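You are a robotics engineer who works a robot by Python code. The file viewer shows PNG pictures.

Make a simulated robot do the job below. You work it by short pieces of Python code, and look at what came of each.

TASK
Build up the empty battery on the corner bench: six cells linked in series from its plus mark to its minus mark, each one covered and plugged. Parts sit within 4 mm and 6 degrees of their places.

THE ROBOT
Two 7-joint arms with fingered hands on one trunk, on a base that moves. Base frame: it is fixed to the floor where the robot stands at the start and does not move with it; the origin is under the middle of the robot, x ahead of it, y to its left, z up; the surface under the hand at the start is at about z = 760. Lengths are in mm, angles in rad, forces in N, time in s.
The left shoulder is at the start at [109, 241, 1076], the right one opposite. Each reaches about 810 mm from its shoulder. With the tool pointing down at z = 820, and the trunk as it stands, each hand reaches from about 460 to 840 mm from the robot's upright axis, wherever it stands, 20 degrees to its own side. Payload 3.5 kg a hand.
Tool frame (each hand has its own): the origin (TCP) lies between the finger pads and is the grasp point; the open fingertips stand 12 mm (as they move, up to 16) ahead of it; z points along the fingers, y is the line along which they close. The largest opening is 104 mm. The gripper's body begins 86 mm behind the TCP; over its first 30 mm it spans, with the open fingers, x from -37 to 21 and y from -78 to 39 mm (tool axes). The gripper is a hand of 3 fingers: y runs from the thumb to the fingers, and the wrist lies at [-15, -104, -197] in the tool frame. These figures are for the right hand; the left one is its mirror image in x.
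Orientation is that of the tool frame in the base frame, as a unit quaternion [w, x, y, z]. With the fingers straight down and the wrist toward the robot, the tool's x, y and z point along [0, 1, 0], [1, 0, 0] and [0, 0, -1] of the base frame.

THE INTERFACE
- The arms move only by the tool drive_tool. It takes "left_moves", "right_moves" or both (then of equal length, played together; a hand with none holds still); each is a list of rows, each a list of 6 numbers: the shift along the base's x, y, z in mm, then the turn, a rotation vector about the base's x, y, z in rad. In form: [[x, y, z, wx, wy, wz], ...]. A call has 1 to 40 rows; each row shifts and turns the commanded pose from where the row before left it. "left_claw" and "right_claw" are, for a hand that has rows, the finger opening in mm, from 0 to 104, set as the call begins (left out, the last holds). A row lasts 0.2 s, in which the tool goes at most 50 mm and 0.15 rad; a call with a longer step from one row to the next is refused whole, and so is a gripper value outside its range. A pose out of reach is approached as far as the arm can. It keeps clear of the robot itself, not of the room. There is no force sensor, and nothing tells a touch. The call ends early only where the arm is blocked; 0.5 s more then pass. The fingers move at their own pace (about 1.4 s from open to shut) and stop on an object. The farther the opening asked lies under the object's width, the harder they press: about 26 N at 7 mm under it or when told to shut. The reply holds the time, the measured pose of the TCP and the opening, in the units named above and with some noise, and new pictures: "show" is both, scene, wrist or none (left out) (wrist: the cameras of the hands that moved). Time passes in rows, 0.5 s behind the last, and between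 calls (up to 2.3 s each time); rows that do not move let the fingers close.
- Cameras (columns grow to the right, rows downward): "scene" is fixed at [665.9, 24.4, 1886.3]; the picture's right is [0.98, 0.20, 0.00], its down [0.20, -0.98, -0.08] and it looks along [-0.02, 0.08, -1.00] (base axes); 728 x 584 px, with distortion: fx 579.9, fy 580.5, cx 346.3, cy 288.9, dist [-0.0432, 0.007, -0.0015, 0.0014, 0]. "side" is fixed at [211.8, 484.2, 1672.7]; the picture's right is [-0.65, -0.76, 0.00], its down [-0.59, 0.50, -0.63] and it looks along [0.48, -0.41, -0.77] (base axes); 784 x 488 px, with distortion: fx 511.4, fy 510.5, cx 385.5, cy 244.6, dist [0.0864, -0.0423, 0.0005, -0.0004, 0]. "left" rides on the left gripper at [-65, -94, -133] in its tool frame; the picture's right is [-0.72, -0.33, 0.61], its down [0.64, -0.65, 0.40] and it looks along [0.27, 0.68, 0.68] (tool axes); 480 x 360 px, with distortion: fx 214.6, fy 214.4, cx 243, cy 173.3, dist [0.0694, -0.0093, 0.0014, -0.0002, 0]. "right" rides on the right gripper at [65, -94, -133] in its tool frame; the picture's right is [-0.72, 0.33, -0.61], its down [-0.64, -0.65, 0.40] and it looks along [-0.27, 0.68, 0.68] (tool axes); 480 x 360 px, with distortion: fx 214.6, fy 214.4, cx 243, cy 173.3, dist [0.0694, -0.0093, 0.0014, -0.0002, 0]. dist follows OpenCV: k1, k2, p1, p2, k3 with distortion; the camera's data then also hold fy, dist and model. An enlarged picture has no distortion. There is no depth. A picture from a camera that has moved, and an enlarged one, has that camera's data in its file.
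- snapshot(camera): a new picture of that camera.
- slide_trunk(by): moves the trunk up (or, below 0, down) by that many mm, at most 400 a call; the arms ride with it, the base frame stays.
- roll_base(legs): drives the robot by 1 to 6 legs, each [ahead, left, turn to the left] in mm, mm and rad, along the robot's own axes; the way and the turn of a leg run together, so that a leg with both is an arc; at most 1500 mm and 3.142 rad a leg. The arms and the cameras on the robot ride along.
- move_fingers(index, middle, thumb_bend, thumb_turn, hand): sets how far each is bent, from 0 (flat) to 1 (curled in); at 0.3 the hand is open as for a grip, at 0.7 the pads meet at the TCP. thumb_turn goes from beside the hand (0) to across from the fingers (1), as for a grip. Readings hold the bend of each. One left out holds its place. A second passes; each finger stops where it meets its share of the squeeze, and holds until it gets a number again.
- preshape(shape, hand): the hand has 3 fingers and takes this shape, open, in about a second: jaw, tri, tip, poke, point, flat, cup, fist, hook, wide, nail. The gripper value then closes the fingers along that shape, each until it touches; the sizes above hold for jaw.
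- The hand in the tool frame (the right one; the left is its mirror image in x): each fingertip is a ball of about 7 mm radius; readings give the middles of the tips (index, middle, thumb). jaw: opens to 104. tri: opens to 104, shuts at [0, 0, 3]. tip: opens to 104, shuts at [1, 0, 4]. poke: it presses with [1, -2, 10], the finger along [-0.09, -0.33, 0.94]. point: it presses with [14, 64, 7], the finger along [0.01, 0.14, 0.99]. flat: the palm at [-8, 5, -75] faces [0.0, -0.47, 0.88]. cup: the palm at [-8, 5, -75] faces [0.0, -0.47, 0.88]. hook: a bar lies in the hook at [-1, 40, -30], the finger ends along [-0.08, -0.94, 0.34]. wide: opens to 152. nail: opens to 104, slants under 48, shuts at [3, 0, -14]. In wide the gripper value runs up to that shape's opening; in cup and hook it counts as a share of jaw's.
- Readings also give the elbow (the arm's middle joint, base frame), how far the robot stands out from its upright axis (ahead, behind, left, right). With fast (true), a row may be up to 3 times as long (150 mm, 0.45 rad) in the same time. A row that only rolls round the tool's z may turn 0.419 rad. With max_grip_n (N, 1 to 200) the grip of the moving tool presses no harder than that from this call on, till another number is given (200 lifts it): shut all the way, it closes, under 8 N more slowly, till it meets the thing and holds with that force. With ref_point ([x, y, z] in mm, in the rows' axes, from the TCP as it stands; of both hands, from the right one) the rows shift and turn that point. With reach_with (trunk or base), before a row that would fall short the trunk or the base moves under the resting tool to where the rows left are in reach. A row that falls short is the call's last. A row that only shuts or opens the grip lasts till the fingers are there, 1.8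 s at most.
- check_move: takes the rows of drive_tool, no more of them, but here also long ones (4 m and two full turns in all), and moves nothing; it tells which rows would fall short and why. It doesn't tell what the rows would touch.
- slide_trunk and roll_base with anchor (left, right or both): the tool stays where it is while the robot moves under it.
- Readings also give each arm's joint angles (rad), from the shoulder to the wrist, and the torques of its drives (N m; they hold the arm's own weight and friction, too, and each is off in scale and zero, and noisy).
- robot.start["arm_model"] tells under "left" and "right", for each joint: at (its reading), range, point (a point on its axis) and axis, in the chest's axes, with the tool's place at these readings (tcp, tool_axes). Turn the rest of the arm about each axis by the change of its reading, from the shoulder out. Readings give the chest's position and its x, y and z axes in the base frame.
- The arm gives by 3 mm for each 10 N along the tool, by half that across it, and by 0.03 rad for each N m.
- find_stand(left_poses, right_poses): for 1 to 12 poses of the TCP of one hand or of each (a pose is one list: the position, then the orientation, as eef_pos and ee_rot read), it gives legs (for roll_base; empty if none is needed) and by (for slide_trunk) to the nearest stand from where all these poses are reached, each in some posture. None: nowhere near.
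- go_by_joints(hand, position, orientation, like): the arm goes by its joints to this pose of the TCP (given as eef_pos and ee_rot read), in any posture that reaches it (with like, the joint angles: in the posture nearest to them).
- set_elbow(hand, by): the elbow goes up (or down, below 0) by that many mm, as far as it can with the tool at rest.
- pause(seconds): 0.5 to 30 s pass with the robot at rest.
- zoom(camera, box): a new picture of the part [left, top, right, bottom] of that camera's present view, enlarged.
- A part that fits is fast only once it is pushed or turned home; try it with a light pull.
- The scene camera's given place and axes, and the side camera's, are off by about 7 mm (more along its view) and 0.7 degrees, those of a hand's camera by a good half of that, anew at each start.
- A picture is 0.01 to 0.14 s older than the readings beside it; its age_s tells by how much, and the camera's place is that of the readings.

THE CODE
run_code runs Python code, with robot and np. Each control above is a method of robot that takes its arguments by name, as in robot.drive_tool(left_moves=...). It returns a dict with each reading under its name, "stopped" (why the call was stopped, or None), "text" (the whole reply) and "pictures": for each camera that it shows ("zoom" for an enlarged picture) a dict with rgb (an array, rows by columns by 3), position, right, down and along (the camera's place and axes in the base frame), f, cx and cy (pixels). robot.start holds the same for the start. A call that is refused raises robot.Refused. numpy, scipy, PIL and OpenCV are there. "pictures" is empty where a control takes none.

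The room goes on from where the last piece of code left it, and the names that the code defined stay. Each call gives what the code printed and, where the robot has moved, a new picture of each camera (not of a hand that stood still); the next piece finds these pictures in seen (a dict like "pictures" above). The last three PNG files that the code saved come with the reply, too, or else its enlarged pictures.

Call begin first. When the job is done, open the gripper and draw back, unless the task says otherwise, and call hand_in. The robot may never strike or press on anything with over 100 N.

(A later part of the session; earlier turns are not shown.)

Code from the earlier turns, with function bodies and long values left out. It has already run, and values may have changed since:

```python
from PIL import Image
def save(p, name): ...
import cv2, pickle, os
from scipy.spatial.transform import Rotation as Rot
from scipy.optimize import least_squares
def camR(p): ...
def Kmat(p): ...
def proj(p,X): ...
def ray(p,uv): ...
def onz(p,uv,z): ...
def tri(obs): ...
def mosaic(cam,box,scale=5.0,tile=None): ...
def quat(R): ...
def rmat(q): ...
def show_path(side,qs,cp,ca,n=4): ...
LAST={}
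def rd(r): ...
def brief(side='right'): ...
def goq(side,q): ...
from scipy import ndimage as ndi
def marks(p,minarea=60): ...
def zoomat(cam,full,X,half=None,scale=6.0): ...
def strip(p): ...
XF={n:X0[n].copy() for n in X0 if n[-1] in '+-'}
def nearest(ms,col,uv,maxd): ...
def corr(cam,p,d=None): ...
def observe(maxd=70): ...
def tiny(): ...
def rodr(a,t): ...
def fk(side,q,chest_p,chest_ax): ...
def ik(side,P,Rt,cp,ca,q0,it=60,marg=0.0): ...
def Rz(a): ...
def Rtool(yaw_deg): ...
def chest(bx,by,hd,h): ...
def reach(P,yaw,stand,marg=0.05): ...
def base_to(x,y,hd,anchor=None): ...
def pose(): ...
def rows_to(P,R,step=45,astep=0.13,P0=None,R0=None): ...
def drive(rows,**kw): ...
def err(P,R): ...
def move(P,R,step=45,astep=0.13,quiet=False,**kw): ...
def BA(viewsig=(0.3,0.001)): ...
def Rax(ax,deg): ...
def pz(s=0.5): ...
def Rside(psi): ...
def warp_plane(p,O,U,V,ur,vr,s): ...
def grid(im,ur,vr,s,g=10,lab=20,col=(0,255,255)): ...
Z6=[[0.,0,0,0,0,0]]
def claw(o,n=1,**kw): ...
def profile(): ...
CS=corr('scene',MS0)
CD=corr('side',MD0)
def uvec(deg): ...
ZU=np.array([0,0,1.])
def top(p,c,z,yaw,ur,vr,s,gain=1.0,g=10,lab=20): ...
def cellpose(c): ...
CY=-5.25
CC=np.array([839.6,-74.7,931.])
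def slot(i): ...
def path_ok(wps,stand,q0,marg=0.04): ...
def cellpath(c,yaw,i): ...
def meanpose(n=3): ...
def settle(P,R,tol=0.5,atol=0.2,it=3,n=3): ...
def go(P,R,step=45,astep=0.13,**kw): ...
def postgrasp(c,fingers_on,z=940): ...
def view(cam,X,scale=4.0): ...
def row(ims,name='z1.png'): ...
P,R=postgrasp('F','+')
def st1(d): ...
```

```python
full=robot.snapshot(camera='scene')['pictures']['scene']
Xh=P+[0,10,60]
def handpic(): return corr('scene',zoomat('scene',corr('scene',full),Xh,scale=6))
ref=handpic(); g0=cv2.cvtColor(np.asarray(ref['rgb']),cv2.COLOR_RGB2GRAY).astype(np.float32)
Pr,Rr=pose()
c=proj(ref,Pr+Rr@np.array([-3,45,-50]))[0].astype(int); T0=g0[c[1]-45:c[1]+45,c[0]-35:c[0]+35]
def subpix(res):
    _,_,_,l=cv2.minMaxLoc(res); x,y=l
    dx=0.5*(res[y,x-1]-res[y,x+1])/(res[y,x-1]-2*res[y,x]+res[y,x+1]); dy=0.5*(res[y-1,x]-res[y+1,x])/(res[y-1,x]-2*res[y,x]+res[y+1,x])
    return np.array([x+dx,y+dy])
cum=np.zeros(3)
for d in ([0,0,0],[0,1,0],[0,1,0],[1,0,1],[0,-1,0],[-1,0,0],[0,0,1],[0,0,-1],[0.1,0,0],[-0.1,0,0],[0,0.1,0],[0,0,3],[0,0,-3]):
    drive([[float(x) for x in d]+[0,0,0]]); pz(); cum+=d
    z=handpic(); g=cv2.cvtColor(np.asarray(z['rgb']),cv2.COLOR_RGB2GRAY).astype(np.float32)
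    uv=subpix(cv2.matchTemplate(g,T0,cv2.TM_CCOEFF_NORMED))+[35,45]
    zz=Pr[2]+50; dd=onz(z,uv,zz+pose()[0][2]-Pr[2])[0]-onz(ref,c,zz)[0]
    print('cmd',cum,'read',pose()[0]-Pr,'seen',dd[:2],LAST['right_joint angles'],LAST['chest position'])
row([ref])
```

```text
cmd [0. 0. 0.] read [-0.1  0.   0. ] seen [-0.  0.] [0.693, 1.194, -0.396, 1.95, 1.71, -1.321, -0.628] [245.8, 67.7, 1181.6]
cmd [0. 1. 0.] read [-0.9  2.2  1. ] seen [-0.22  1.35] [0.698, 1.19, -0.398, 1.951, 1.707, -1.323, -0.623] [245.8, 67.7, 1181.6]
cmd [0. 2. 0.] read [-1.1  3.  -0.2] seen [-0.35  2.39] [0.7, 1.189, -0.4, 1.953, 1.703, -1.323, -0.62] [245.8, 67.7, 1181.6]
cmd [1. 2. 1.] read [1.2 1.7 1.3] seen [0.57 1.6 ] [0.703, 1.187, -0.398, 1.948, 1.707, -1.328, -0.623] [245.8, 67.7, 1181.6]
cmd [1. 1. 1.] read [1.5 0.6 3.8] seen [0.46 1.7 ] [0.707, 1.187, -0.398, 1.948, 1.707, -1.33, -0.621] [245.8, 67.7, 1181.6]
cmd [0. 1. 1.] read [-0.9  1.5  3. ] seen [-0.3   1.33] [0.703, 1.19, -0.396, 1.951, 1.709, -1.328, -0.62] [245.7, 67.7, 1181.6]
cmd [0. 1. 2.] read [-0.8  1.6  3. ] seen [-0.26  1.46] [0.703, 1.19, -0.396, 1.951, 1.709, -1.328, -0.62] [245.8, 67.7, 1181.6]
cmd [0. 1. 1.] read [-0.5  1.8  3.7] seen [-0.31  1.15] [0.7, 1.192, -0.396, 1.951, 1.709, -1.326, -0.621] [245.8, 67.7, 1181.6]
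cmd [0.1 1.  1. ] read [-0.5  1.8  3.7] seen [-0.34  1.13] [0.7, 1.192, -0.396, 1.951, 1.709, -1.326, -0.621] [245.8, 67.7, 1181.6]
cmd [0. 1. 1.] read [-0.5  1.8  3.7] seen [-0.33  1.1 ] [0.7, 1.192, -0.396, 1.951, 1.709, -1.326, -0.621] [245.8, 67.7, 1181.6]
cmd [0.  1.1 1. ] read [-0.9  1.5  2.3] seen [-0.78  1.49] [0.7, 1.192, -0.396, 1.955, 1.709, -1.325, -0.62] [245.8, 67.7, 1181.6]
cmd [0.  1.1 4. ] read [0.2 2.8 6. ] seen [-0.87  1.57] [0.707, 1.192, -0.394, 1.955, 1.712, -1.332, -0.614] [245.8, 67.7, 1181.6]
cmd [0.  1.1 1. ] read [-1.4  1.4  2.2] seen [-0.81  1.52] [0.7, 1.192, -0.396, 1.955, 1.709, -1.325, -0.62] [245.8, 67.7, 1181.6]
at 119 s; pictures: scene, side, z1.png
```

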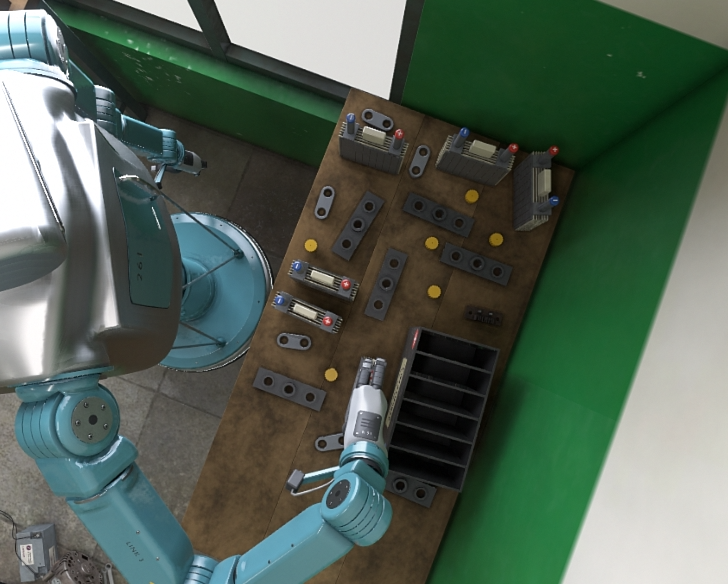

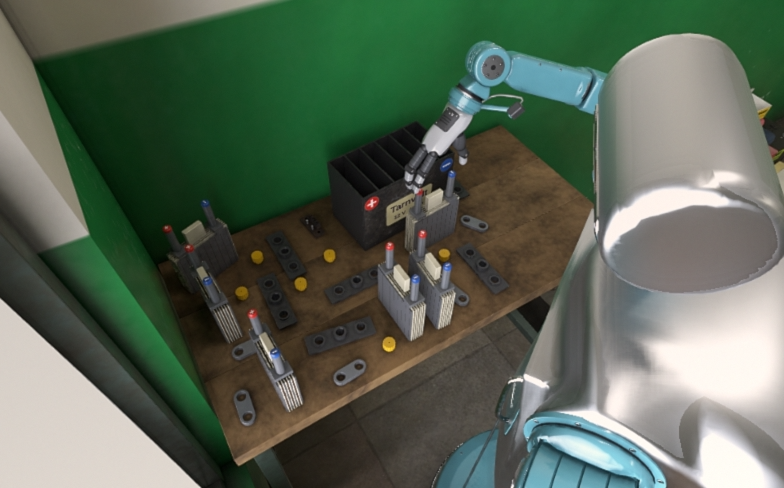

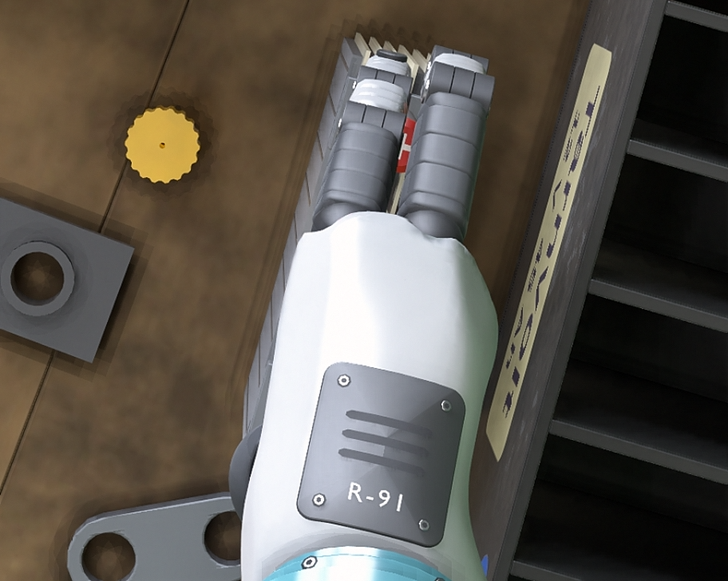

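```python
EST={}
def reset_est():
    P,R=pose(); EST.update(P=P,R=R,v=0.3,raw=P)
reset_est()
def drive(rows,**kw):
    for i in range(0,len(rows),40):
        ch=rows[i:i+40]; r=rd(robot.drive_tool(right_moves=ch,**kw)); A=np.array(ch)
        dist=np.linalg.norm(A[:,:3],axis=1).sum()+200*np.linalg.norm(A[:,3:],axis=1).sum()
        EST['P']=EST['P']+A[:,:3].sum(0)
        for a in A: EST['R']=Rot.from_rotvec(a[3:]).as_matrix()@EST['R']
        P,R=pose()
        if r['stopped'] or np.abs(P-EST['P']).max()>2.5: reset_est()
        elif np.abs(P-EST['raw']).max()>0.15:
            EST['v']+=0.05+min(0.4,(0.008*dist)**2); K=EST['v']/(EST['v']+0.3); EST['v']*=1-K
            EST['P']=EST['P']+K*(P-EST['P']); EST['R']=Rot.from_rotvec(K*Rot.from_matrix(R@EST['R'].T).as_rotvec()).as_matrix()@EST['R']; EST['raw']=P
        if r['stopped']: break
    return r
def rows_to(P,R,step=45,astep=0.13,P0=None,R0=None):
    if P0 is None: P0,R0=EST['P'],EST['R']
    d=np.asarray(P,float)-P0; w=Rot.from_matrix(R@R0.T).as_rotvec() if R is not None else np.zeros(3)
    n=int(max(1,np.ceil(np.linalg.norm(d)/step),np.ceil(np.linalg.norm(w)/astep)))
    return [[float(x) for x in np.r_[d/n,w/n]]]*n
def status(P=None,R=None):
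    s='est %s'%EST['P'].round(1)
    if P is not None: s+=' err %s %s'%((P-EST['P']).round(1),np.degrees(Rot.from_matrix(R@EST['R'].T).as_rotvec()).round(2))
    print(s,'raw',LAST['right_eef_pos'],'open',LAST['right_opening'],'elbz',LAST['right_elbow'][2])
def move(P,R,step=45,astep=0.13,quiet=False,**kw):
    r=drive(rows_to(P,R,step,astep),**kw)
    if not quiet: status(np.asarray(P,float),R)
    return r
def grip_state(): print('open',LAST['right_opening'],LAST['right_bend'],LAST['right_fingertips'],'tq',LAST['right_joint torques'])
move(P+[0,0,22],R); move(P+[0,0,16],R); move(P+[0,0,8],R,step=5); move(P,R,step=5)
grip_state()
claw(103); claw(97); claw(85,n=3); grip_state(); status(P,R)
row([view('side',P,6),view('right',P,2.3)])
```

```text
est [710.7 -84.1 961.9] err [-0.1 -0.3  0.1] [-0.06  0.06  0.04] raw [710.8, -83.9, 961.9] open 114.7 elbz 1088.4
est [711.  -84.7 955.7] err [-0.4  0.3  0.3] [ 0.09 -0.1   0.08] raw [711.6, -85.1, 955.2] open 114.7 elbz 1088.4
est [710.9 -85.  948.6] err [-0.4  0.6 -0.6] [ 0.04 -0.09  0.07] raw [711.6, -86.0, 949.7] open 114.7 elbz 1086.8
est [710.5 -84.4 940.2] err [ 0.  -0.  -0.2] [ 0.04 -0.08  0.07] raw [710.5, -84.4, 940.5] open 114.7 elbz 1083.5
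open 114.7 [0.27, 0.27, 0.15, 0.97] [[6.0, 64.7, -0.3], [-11.1, 64.8, 0.5], [0.5, -65.3, -1.3]] tq [5.25, 8.3, 4.94, 1.21, 0.39, 0.66, -0.17]
open 96.5 [0.33, 0.31, 0.34, 0.98] [[6.7, 54.7, 4.3], [-12.3, 58.4, 3.3], [-0.4, -55.8, 2.8]]
open 98.2 [0.31, 0.32, 0.32, 0.97] [[5.5, 57.0, 3.1], [-10.8, 57.3, 3.5], [0.2, -55.2, 3.1]]
open 97.4 [0.41, 0.43, 0.38, 1.0] [[6.0, 44.3, 4.4], [-10.9, 42.5, 4.2], [-1.4, -56.2, 0.2]]
open 97.4 [0.41, 0.43, 0.38, 1.0] [[6.0, 44.3, 4.4], [-10.9, 42.5, 4.2], [-1.4, -56.2, 0.2]] tq [5.16, 7.38, 4.68, 1.98, 0.89, 0.82, -0.17]
est [710.6 -85.  940.8] err [-0.1  0.6 -0.8] [ 0.05 -0.11  0.02] raw [712.1, -85.9, 940.9] open 97.4 elbz 1083.5
at 125 s; pictures: scene, right, side, z1.png
```

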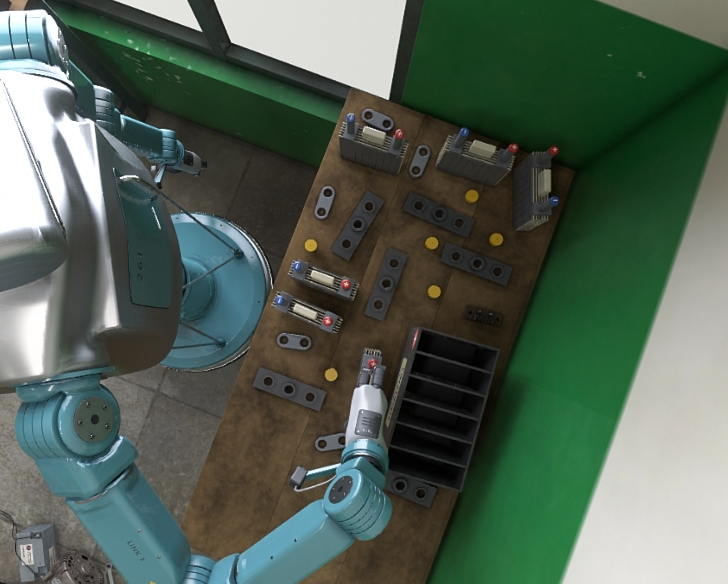

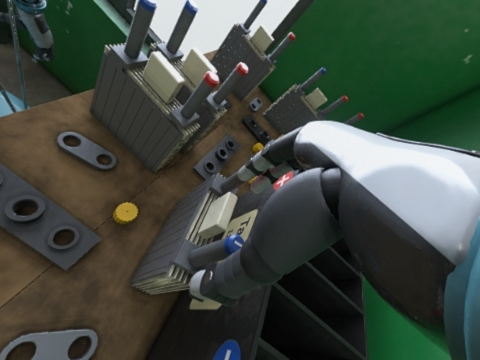

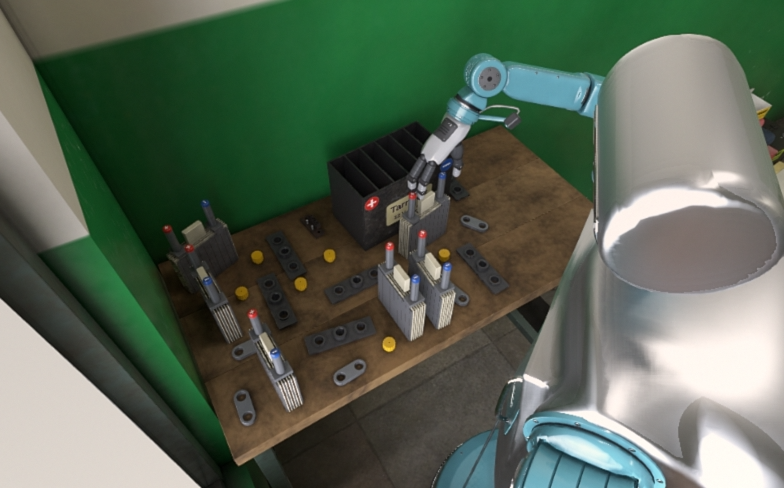

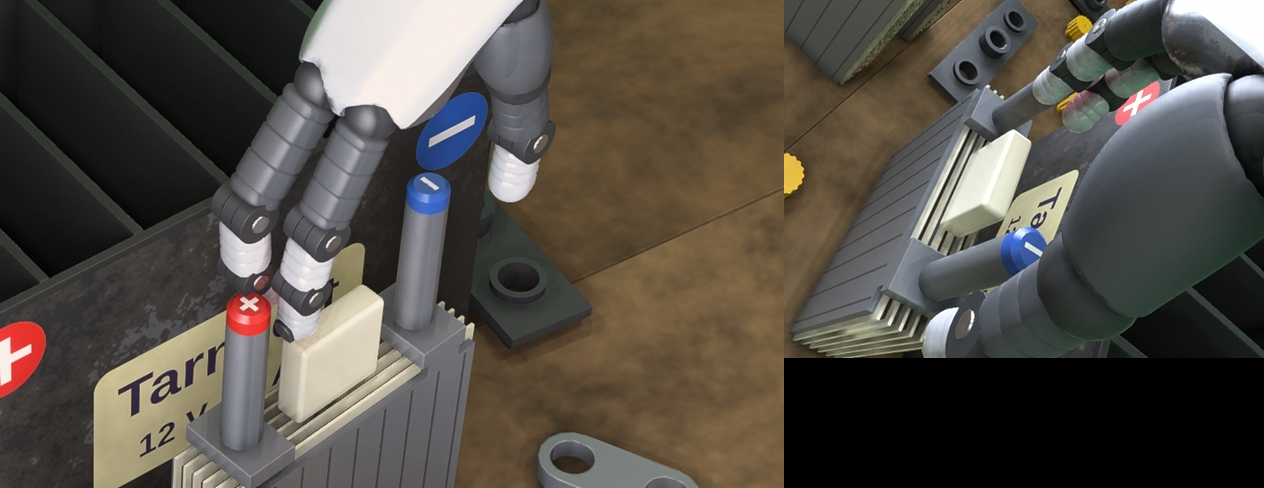

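```python
pz(); grip_state()
Pn=EST['P'].copy()
move(Pn+[0,0,30],R,step=8); move(Pn+[0,0,90],R)
rd(robot.preshape(shape='jaw',hand='right')); claw(40)
go([690,-150,1060],Rtool(40))
ZP=948.0
def locate_cell(c,z=None,guess=None,maxd=110):
    z=ZP if z is None else z
    m=cellpose(c)[0] if guess is None else np.asarray(guess,float)
    v=view('scene',np.r_[m[:2],z],6); ms=[q for q in marks(v,900) if q[3]>60]; out={}
    for s in '+-':
        cand=[onz(v,q[1],z)[0] for q in ms if q[0]==s]; ref=XF[c+s] if guess is None else m
        if cand: out[s]=min(cand,key=lambda X:np.linalg.norm(X[:2]-ref[:2]))
    if len(out)==2 and abs(np.linalg.norm(out['+']-out['-'])-86)<2:
        for s in '+-': XF[c+s]=out[s]
        print(c,*cellpose(c),'span',np.linalg.norm(out['+']-out['-']).round(2))
    else: print('not located',c,out)
    return v
v=locate_cell('F'); row([v,view('side',cellpose('F')[0]-[0,0,80],4)])
```

```text
open 86.9 [0.37, 0.37, 0.36, 0.98] [[6.1, 49.7, 3.1], [-11.3, 49.4, 3.9], [0.2, -51.3, 3.1]] tq [5.31, 7.17, 4.24, 2.23, 0.78, 0.56, -0.1]
est [710.7 -84.9 971.2] err [-0.  -0.1 -0.4] [-0.05  0.   -0.02] raw [710.7, -84.8, 971.8] open 86.1 elbz 1093.1
est [ 710.4  -84.5 1030.3] err [ 0.2 -0.5  0.5] [-0.07  0.   -0.03] raw [710.3, -84.2, 1029.9] open 86.1 elbz 1106.8
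open 39.1 [0.55, 0.55, 0.55, 1.0] [[6.6, 27.0, 3.6], [-10.5, 26.9, 3.9], [0.3, -26.2, 3.0]]
est [ 690.7 -149.  1059.9] err [-0.7 -1.   0.1] [-0.    0.   -0.06] raw [691.0, -148.5, 1059.9] open 39.8 elbz 1268.3
F [717.87 -64.96 948.  ] 91.35327037521564 span 85.87
at 133 s; pictures: scene, right, side, z1.png
```

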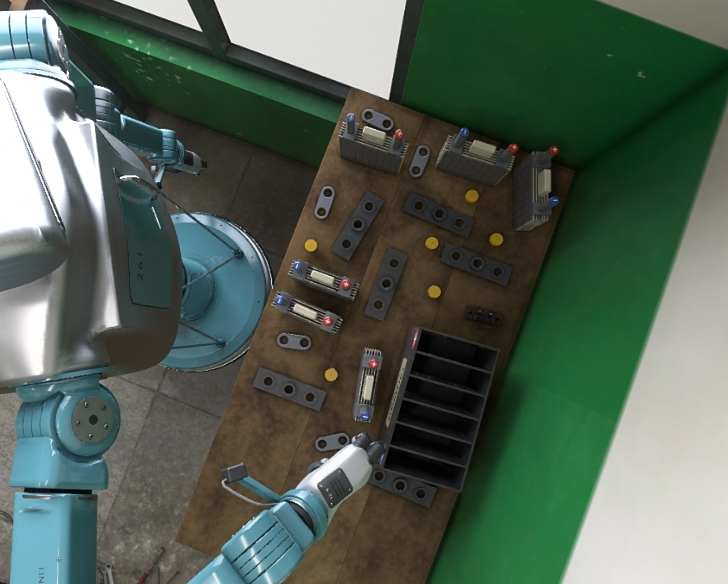

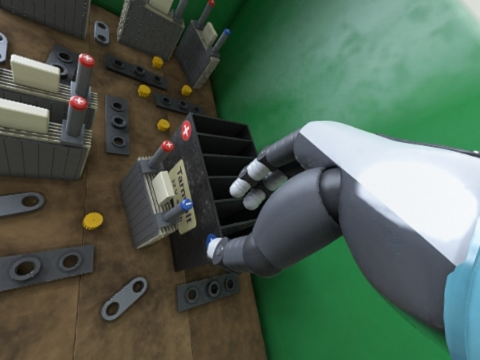

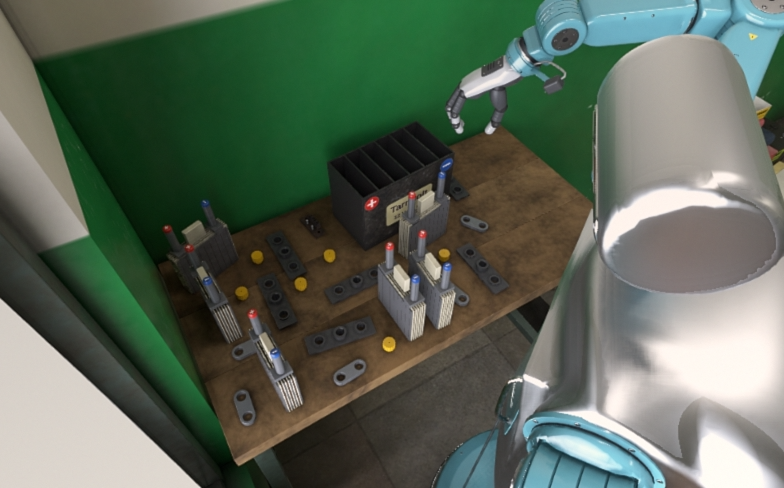

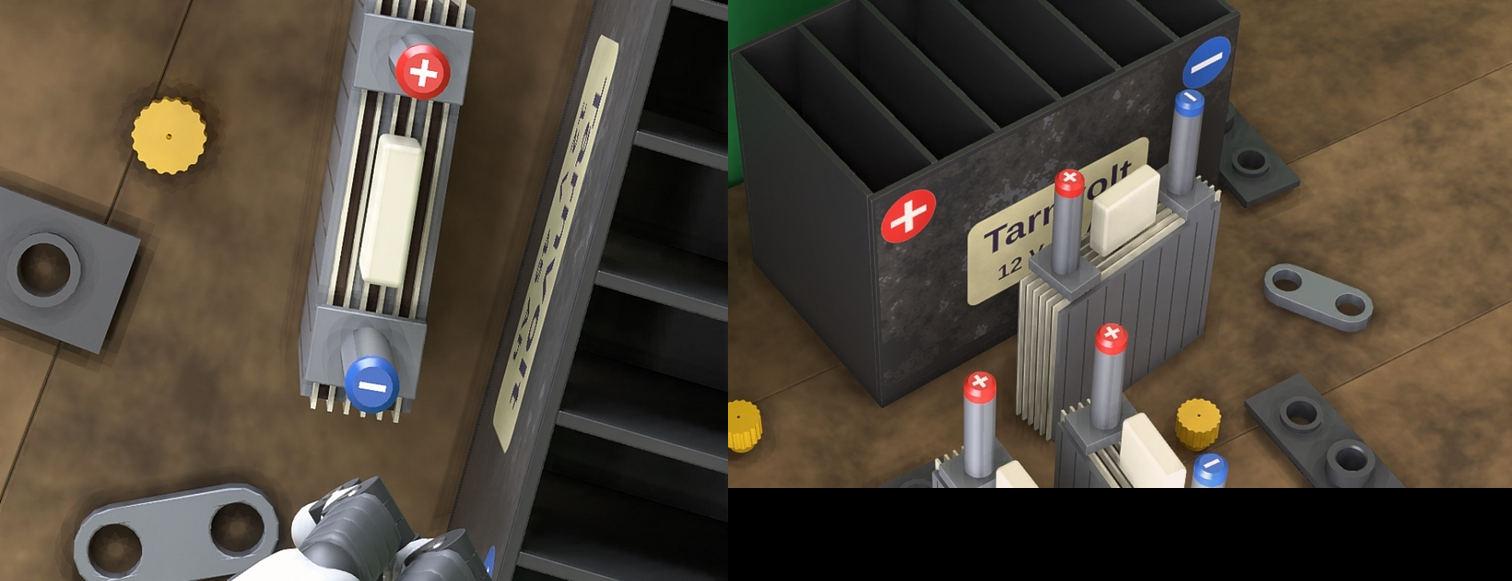

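```python
def tabgrasp(c,plus_left,z=907.5):
    m,yw=cellpose(c); yw=yw-90 if plus_left else yw+90
    R=Rtool(yw); return np.r_[m[:2],z]-R@np.array([-1.2,0,0]),R
def chk(wps):
    rows=[]; P0,R0=EST['P'],EST['R']
    for P1,R1 in wps:
        rows+=rows_to(P1,R1,step=150,astep=0.5,P0=P0,R0=R0); P0,R0=np.asarray(P1,float),R1
    t=robot.check_move(right_moves=rows)['text'].split('\n')[0]; print(len(rows),t); return t.startswith('every')
P,R=tabgrasp('F',True); RS=Rtool(CY+90)
for i in (5,1):
    s=slot(i); chk([(P+[0,0,80],R),(P,R),(np.r_[P[:2],1120],R),(np.r_[s[:2],1120],RS),(np.r_[s[:2],938],RS)])
go(P+[0,0,80],R,right_claw=22); move(P+[0,0,40],R,step=20); move(P+[0,0,18],R,step=10); grip_state()
row([view('side',P,6),view('right',P,2.5),view('scene',P,6)])
```

```text
10 every row is in reach
10 every row is in reach
est [716.9 -64.3 987. ] err [0.9 0.6 0.5] [ 0.11  0.22 -0.24] raw [716.5, -64.6, 986.8] open 19.5 elbz 1315.1
est [717.3 -64.1 946.9] err [0.5 0.3 0.6] [ 0.22 -0.22  0.12] raw [716.9, -64.4, 946.4] open 19.5 elbz 1300.9
est [718.3 -63.8 926.5] err [-0.5  0.1 -1. ] [-0.03 -0.18  0.06] raw [718.9, -63.9, 927.7] open 19.5 elbz 1288.8
open 19.5 [0.61, 0.61, 0.62, 1.0] [[6.8, 18.0, 3.8], [-11.5, 17.6, 4.9], [0.5, -19.1, 2.6]] tq [6.34, 4.2, 3.73, -0.94, -0.39, -0.18, -0.08]
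at 136 s; pictures: scene, right, side, z1.png
```

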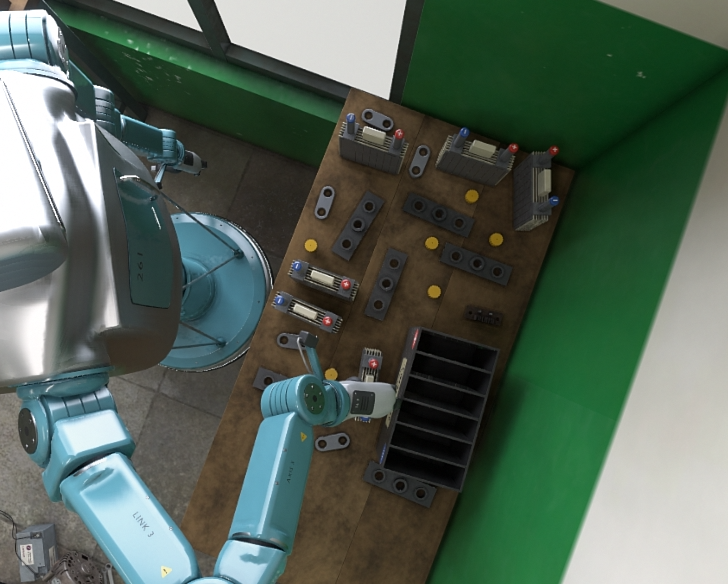

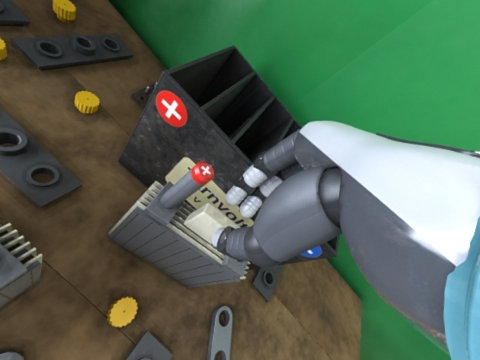

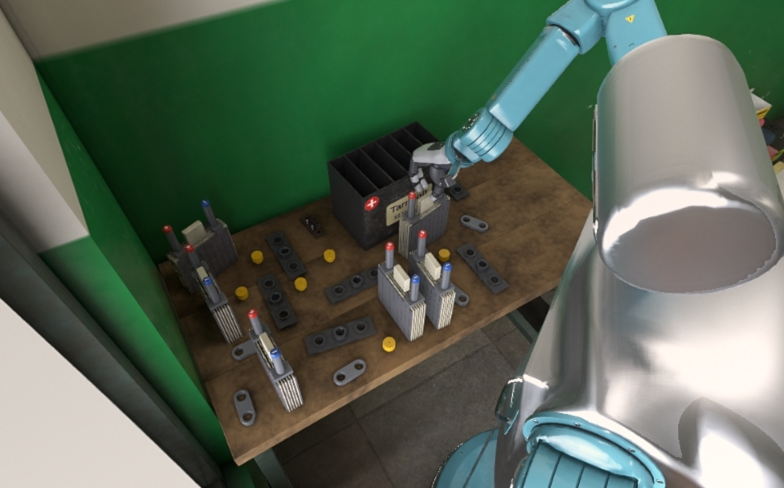

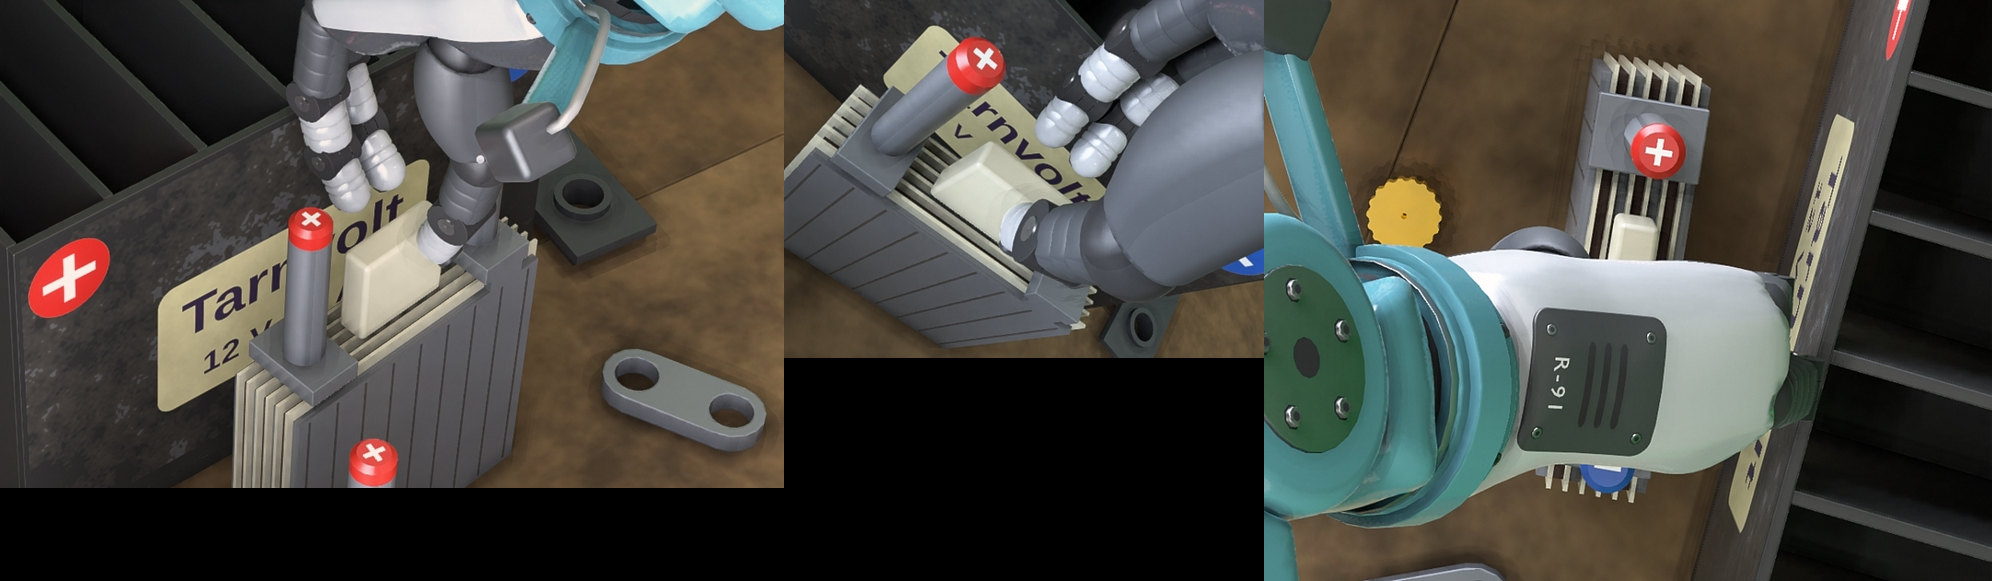

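```python
move(P+[0,0,9],R,step=5); move(P,R,step=5); grip_state()
claw(0,n=3,max_grip_n=6); pz(); grip_state()
drive(Z6*3,right_claw=0,max_grip_n=200); pz(); grip_state()
v1=view('right',P,2.0)
move(P+[0,0,8],R,step=3); pz(1); grip_state()
row([v1,view('right',P+[0,0,8],2.0),view('side',P-[0,0,60],4)])
```

```text
est [718.4 -63.7 916.7] err [-0.5 -0.1 -0.2] [-0.1   0.03  0.02] raw [719.2, -63.6, 916.9] open 19.5 elbz 1282.8
est [718.  -63.5 907.7] err [-0.1 -0.3 -0.2] [-0.09  0.03  0.02] raw [718.2, -63.0, 908.1] open 19.5 elbz 1276.8
open 19.5 [0.61, 0.61, 0.62, 1.0] [[6.8, 18.0, 3.8], [-11.5, 17.6, 4.9], [0.5, -19.1, 2.6]] tq [6.77, 4.58, 3.78, -1.21, -0.36, -0.13, -0.07]
open 8.7 [0.67, 0.67, 0.66, 1.0] [[5.8, 10.6, 4.5], [-10.5, 11.7, 3.4], [0.6, -11.5, 3.7]]
open 8.7 [0.67, 0.67, 0.66, 1.0] [[5.8, 10.6, 4.5], [-10.5, 11.7, 3.4], [0.6, -11.5, 3.7]] tq [6.8, 4.07, 3.77, -0.39, -0.21, -0.04, -0.13]
open 5.9 [0.68, 0.67, 0.67, 1.0] [[6.0, 9.3, 4.0], [-11.8, 10.2, 3.9], [0.2, -11.3, 3.3]] tq [6.99, 3.75, 3.6, -0.44, -0.15, -0.14, -0.1]
est [716.6 -63.3 909.4] err [ 1.2 -0.5  6.1] [0.24 0.08 0.06] raw [716.6, -63.3, 909.4] open 5.5 elbz 1283.1
open 5.5 [0.68, 0.67, 0.67, 1.0] [[6.0, 9.3, 4.0], [-11.8, 10.2, 3.9], [0.2, -11.3, 3.3]] tq [10.7, 5.14, 6.98, -2.32, -1.37, -0.65, 0.03]
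at 143 s; pictures: scene, right, side, z1.png
```

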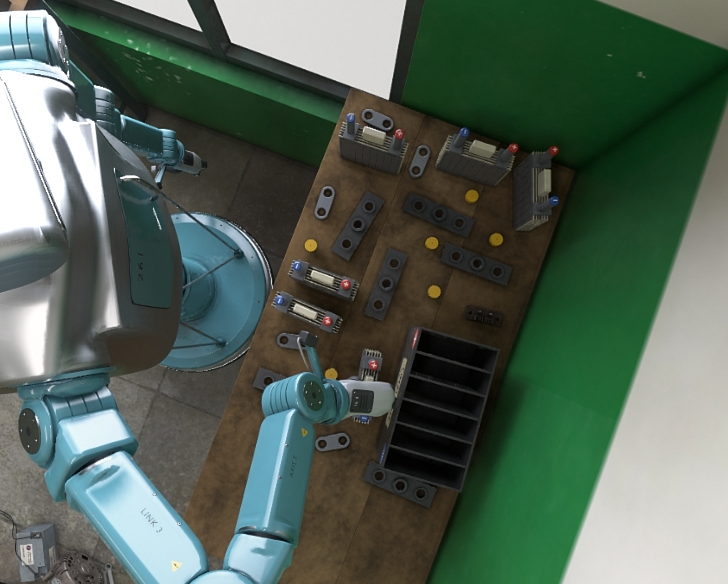

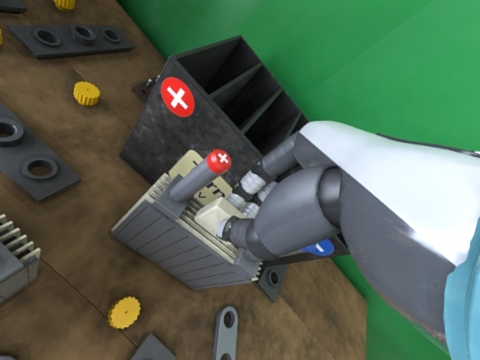

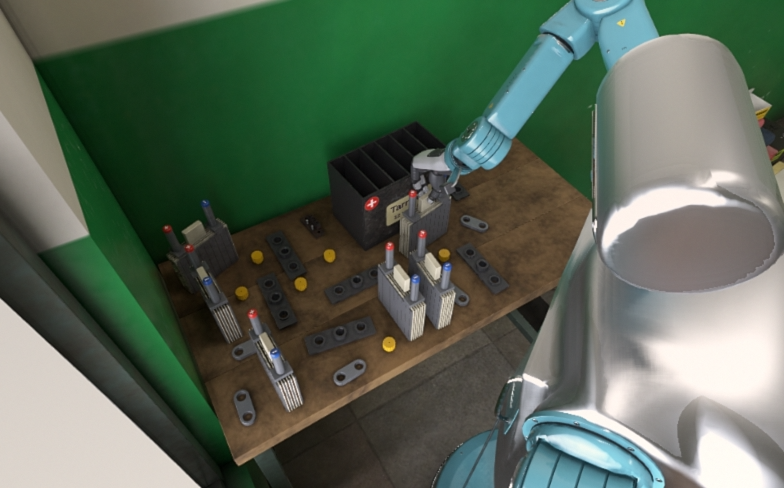

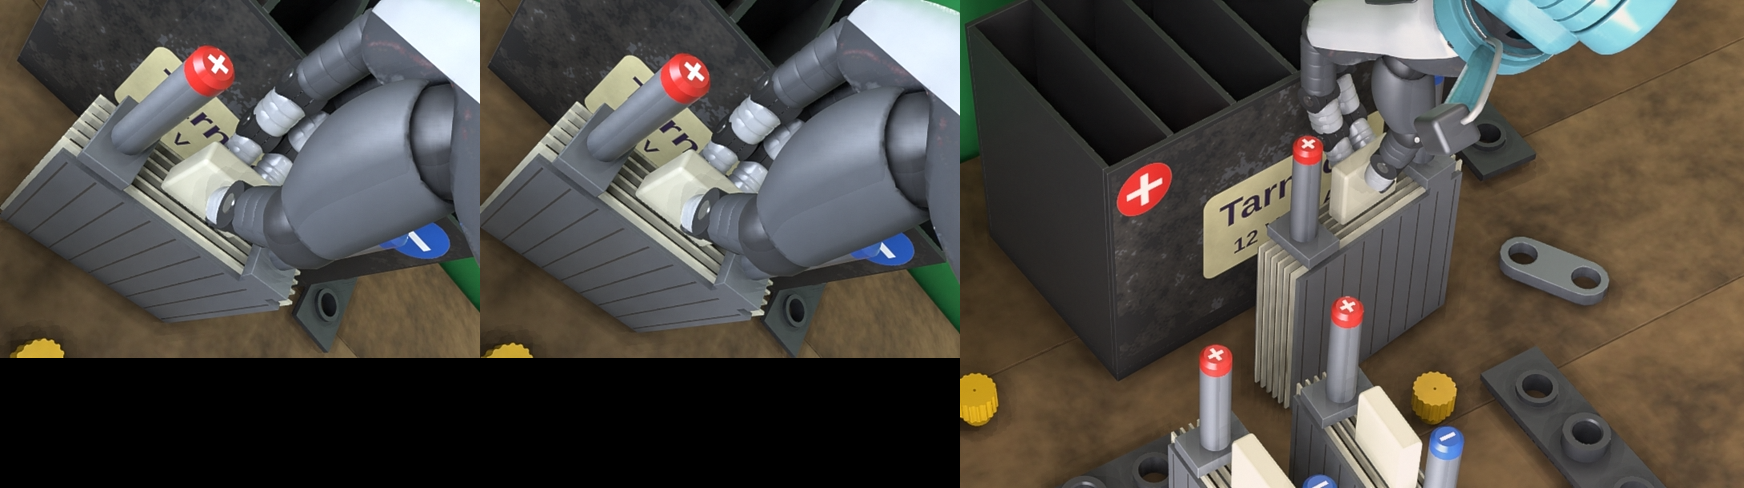

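```python
def T(P,R): M=np.eye(4); M[:3,:3]=R; M[:3,3]=P; return M
def ap(M,X): return np.asarray(X,float)@M[:3,:3].T+M[:3,3]
ZB=761.0
def cellT(c):
    m,yw=cellpose(c); return T(np.r_[m[:2],ZB],Rz(np.radians(yw)))
def cell_lines():
    L=[]
    for v in (-16,16):
        L+=[((-60,v,0),(60,v,0)),((-60,v,0),(-60,v,110)),((60,v,0),(60,v,110)),((-30,v,110),(30,v,110))]
        for s in (-1,1): L+=[((s*32,v,122),(s*54,v,122))]
    for s in (-1,1):
        L+=[((s*60,-16,0),(s*60,16,0)),((s*54,-16,122),(s*54,16,122)),((s*32,-16,122),(s*32,16,122)),((s*43-4,0,187),(s*43+4,0,187)),((s*43,-4,187),(s*43,4,187))]
    L+=[((-20,v,151),(20,v,151)) for v in(-6,6)]+[((u,-6,151),(u,6,151)) for u in(-20,20)]
    return np.array(L,float)
def draw(p,segs,col=(0,255,0),up=1,im=None,gain=1.0):
    if im is None:
        im=np.asarray(p['rgb']).copy()
        if gain!=1: im=np.clip(255*(im/255.)**(1/gain),0,255).astype(np.uint8)
        if up!=1: im=cv2.resize(im,None,fx=up,fy=up,interpolation=cv2.INTER_CUBIC)
    for a,b in segs:
        uv=(proj(p,np.linspace(a,b,5))+0.5)*up-0.5
        if np.abs(uv).max()>2e4: continue
        cv2.polylines(im,[np.round(uv*16).astype(np.int32)],False,col,1,cv2.LINE_AA,4)
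    return im
CL=cell_lines()
HELD=np.linalg.inv(T(P,R))@cellT('F')
move(P+[0,0,20],R,step=4); pz(1); move(P+[0,0,20],R,step=4); grip_state()
W=T(EST['P'],EST['R'])@HELD; Xc=ap(W,[0,0,100])
va=view('right',ap(W,[15,10,120]),1.9); vb=view('side',Xc,6)
row([draw(va,ap(W,CL),up=2),draw(vb,ap(W,CL),up=1.5)])
```

```text
est [718.9 -64.8 933.8] err [-1.1  1.  -6.3] [0.24 0.08 0.06] raw [718.9, -64.8, 933.8] open 5.5 elbz 1290.4
est [717.1 -63.5 927.9] err [ 0.7 -0.2 -0.4] [-0.22 -0.05  0.12] raw [716.5, -63.3, 928.2] open 5.5 elbz 1285.4
open 5.5 [0.68, 0.67, 0.67, 1.0] [[5.0, 9.2, 3.3], [-11.8, 10.2, 3.9], [0.2, -11.3, 3.3]] tq [10.54, 5.34, 7.17, -2.73, -1.43, -0.64, 0.12]
at 147 s; pictures: scene, right, side
```

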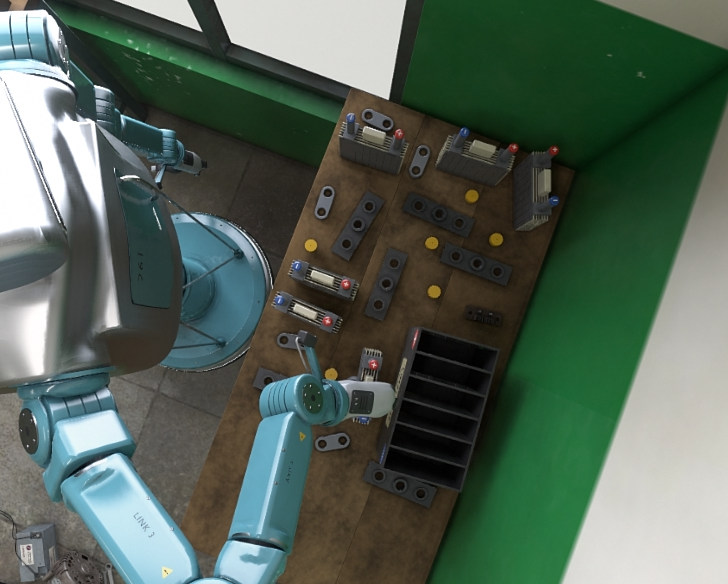

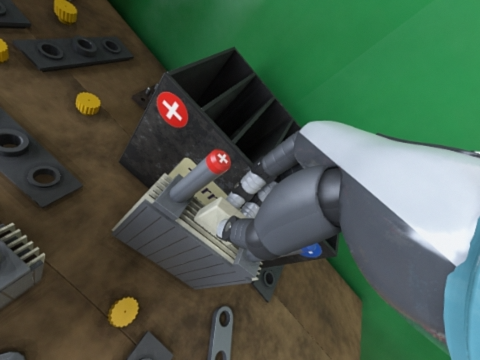

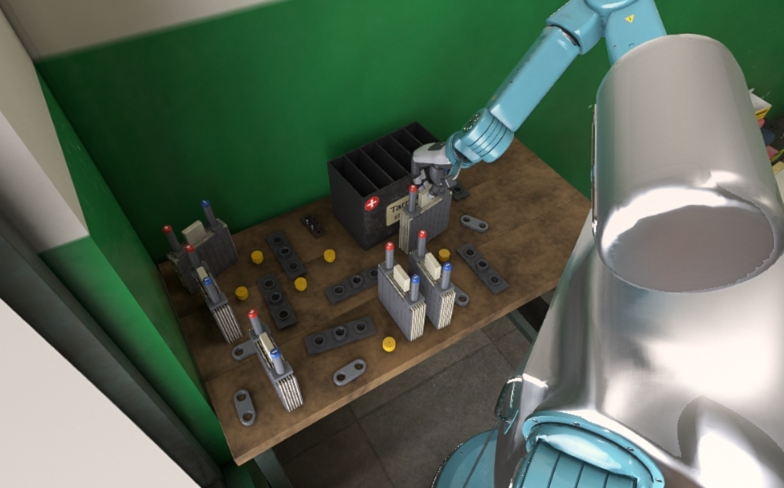

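View /workdir/runs/start0/z1.png

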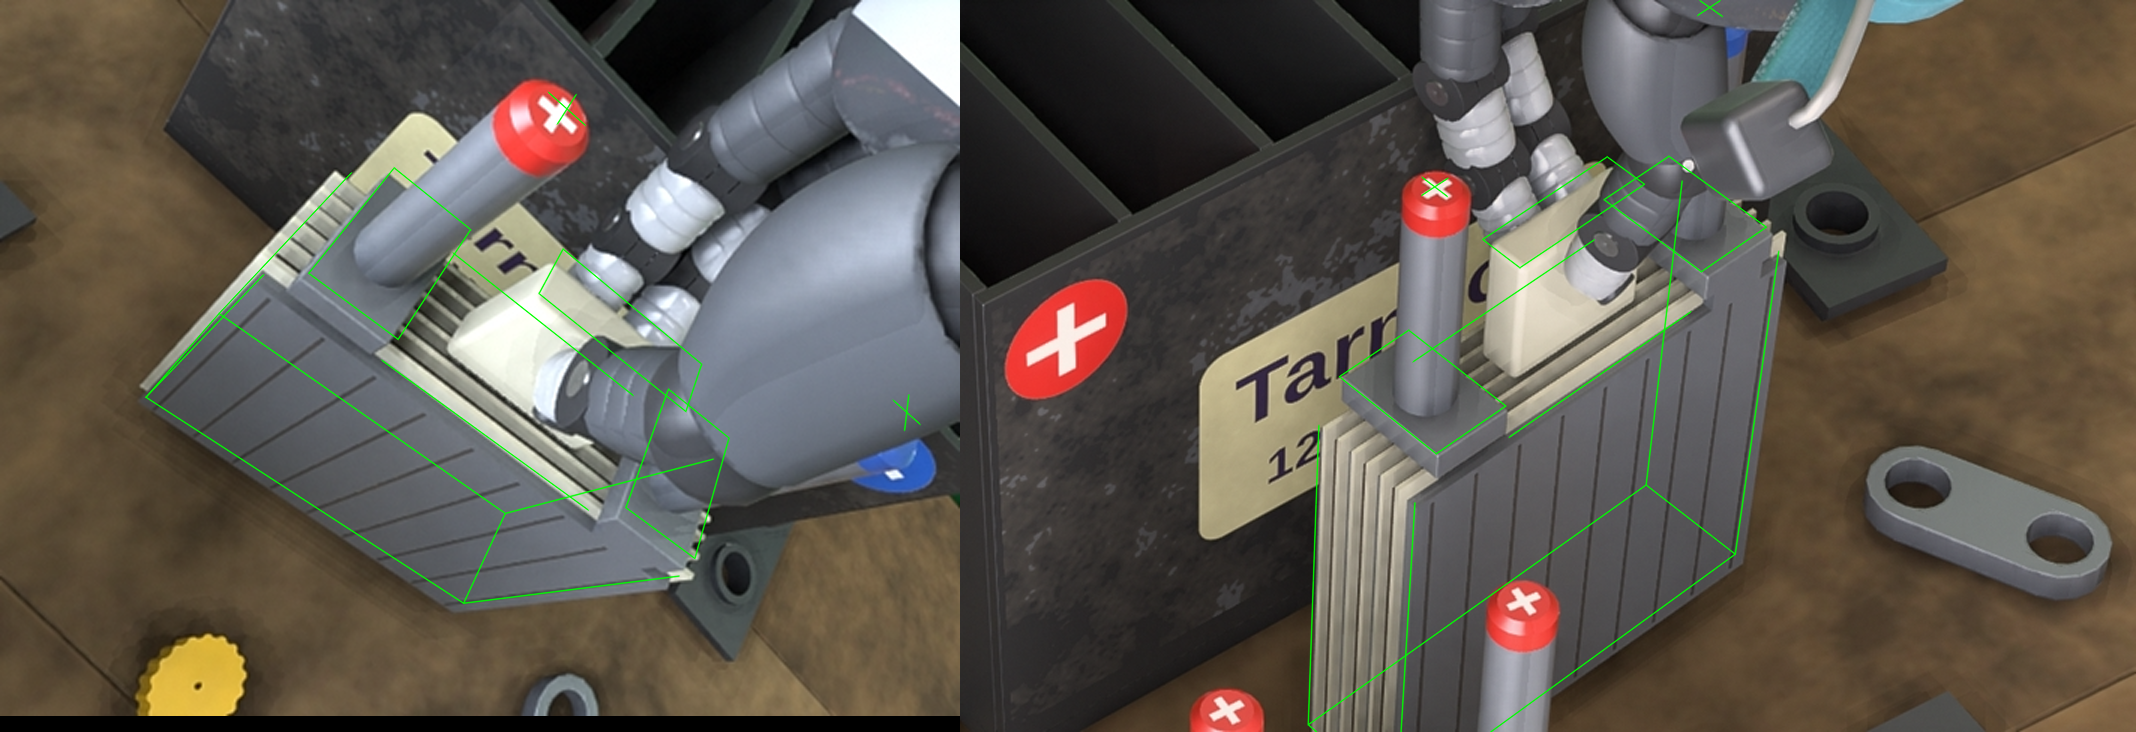

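```python
def gray(p):
    if 'g' not in p: p['g']=cv2.GaussianBlur(cv2.cvtColor(np.asarray(p['rgb']),cv2.COLOR_RGB2GRAY).astype(np.float32),(0,0),0.7)
    return p['g']
def sample(g,uv): return ndi.map_coordinates(g,[uv[...,1],uv[...,0]],order=1,mode='nearest')
def find_edges(p,W,samples,rmm):
    # samples: list of (point, tangent, kind)
    X=ap(W,np.array([s[0] for s in samples])); Tn=np.array([s[1] for s in samples])@W[:3,:3].T
    uv=proj(p,X); t=proj(p,X+Tn*0.5)-uv; tl=np.linalg.norm(t,axis=1,keepdims=True); t/=tl; n=np.c_[-t[:,1],t[:,0]]
    g=gray(p); out=[]; sc=p['f']/np.linalg.norm(X-p['position'],axis=1)
    for i,s in enumerate(samples):
        if not(4<uv[i,0]<g.shape[1]-4 and 4<uv[i,1]<g.shape[0]-4): continue
        r=max(2.0,rmm*sc[i]); o=np.arange(-r-2,r+2.01,0.25)
        pr=np.mean([sample(g,uv[i]+o[:,None]*n[i]+t[i]*a) for a in(-2,-1,0,1,2)],0)
        if s[2]=='dark':
            w=6; sco=np.zeros_like(pr); sco[w:-w]=np.minimum(pr[:-2*w],pr[2*w:])*0.5+0.25*(pr[:-2*w]+pr[2*w:])-pr[w:-w]; thr=2.0
        else:
            sco=np.abs(ndi.gaussian_filter1d(pr,2,order=1))*4; thr=1.5
        sco2=sco*np.exp(-0.5*(o/(r*1.0))**2); sco2[:8]=0; sco2[-8:]=0; j=int(np.argmax(sco2))
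        while 8<j<len(o)-9 and max(sco[j-1],sco[j+1])>sco[j]: j+=1 if sco[j+1]>sco[j-1] else -1
        if sco[j]<thr or j<=8 or j>=len(o)-9: continue
        den=sco[j-1]-2*sco[j]+sco[j+1]; d=o[j]+(0.25*0.5*(sco[j-1]-sco[j+1])/den if den<0 else 0)
        out.append((i,uv[i]+n[i]*d,n[i],d/sc[i]))
    return out
def segs2samples(segs,step=6):
    S=[]
    for a,b,kind,*tag in segs:
        a=np.array(a,float);b=np.array(b,float);L=np.linalg.norm(b-a); n=max(2,int(L/step))
        S+=[(a+(b-a)*(j+0.5)/n,(b-a)/L,kind,tag[0] if tag else '') for j in range(n)]
    return S
def dT(x): return T(x[:3],Rot.from_rotvec(x[3:]).as_matrix())
def fit(W0,vs,points=(),radii=(4,2.5,1.5,1.0),prior=(5,5,5,.06,.06,.06),pivot=(0,0,0),verbose=True):
    # vs: list of (picture, samples); points: (picture, model point, uv, weight)
    x=np.zeros(6); Pv=T(pivot,np.eye(3)); Pi=np.linalg.inv(Pv); WW=lambda x: W0@Pv@dT(x)@Pi
    for r in radii:
        W=WW(x); M=[]
        for p,S in vs:
            e=find_edges(p,W,S,r)
            if e: M.append((p,np.array([S[q[0]][0] for q in e]),np.array([q[1] for q in e]),np.array([q[2] for q in e]),[S[q[0]][3] for q in e]))
        def res(x):
            W=WW(x); o=[((proj(p,ap(W,X))-uv)*n).sum(1)/0.5 for p,X,uv,n,_ in M]
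            for p,X,uv,w in points: o+=[(proj(p,ap(W,X))[0]-uv)/0.7]*w
            return np.concatenate(o+[x/np.array(prior)])
        x=least_squares(res,x,loss='cauchy',f_scale=max(1.0,r*0.7)).x
    W=WW(x)
    if verbose:
        for p,X,uv,n,tg in M:
            e=((proj(p,ap(W,X))-uv)*n).sum(1); tg=np.array(tg)
            print('  n',len(e),'inl',(np.abs(e)<0.8).sum(),' '.join('%s:%.1f'%(t,np.median(e[tg==t])) for t in dict.fromkeys(tg)))
        for p,X,uv,w in points: print('  pt',(proj(p,ap(W,X))[0]-uv).round(1),end='')
        print()
    return W
# measure the face on the standing cell from the first side mosaic
mF,yF=np.array([711.84,-82.7,0]),84.917
im=warp_plane(CD,mF+uvec(yF+90)*16,uvec(yF),-ZU,(-70,70),(-885,-750),10).mean(2)
from scipy.signal import find_peaks
pr=im[300:450].mean(0); pk,_=find_peaks(-ndi.gaussian_filter1d(pr,2),prominence=4); print('grooves',pk/10-70)
gr=np.abs(ndi.gaussian_filter1d(pr,3,order=1)); pk,_=find_peaks(gr,height=0.6); print('edges u',pk/10-70)
pr=im[:,450:650].mean(1); gr=np.abs(ndi.gaussian_filter1d(pr,3,order=1)); pk,_=find_peaks(gr,height=0.3); print('edges z',885-pk/10,gr[pk])
m,yw=cellpose('A'); im=warp_plane(CS,np.r_[m[:2],0]+uvec(yw-90)*16,uvec(yw),-ZU,(-70,70),(-885,-750),10).mean(2)
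pr=im[400:900].mean(0); pk,_=find_peaks(-ndi.gaussian_filter1d(pr,2),prominence=4); print('grooves',pk/10-70)
gr=np.abs(ndi.gaussian_filter1d(pr,3,order=1)); pk,_=find_peaks(gr,height=0.6); print('edges u',pk/10-70)
pr=im[:,450:950].mean(1); gr=np.abs(ndi.gaussian_filter1d(pr,3,order=1)); pk,_=find_peaks(gr,height=0.2); print('edges z',885-pk/10,gr[pk])
```

```text
grooves [-61.5 -55.4 -41.6 -27.9 -14.1  -0.4  13.4  27.2  40.9  54.7  61.6  64.3  66.7  68.3]
edges u [-60.3 -56.  -54.8 -53.6 -42.3 -41.  -39.8 -28.5 -27.3 -26.1 -14.7 -13.5  -1.    0.2  12.8  14.   26.6  27.8  40.3  41.5  54.1  55.3  62.5  63.7  65.   66.1
  67.1  68.   69.2]
edges z [883.5 882.  880.3 877.2 876.1 874.7 873.3 872.2] [1.68 7.93 1.56 0.45 0.78 7.65 1.06 0.42]
grooves [-61.6 -59.3 -55.  -41.2 -27.5 -13.7   0.   13.8  27.6  41.3  55.1  63.4]
edges u [-66.5 -61.  -59.9 -58.9 -55.5 -54.5 -41.8 -40.7 -28.  -27.  -14.2 -13.2  -0.5   0.5  13.3  14.3  27.1  28.   40.8  41.8  54.6  55.6  60.1  61.9  62.8  66.1
  69.2]
edges z [884.5 882.8 881.5 879.4 877.3 874.5 871.9 868.7 764.4 760.6 753.8] [3.2  0.4  0.5  4.23 1.65 0.46 0.82 0.21 0.22 0.56 0.23]
at 147 s; pictures: none, as the robot has not moved
```

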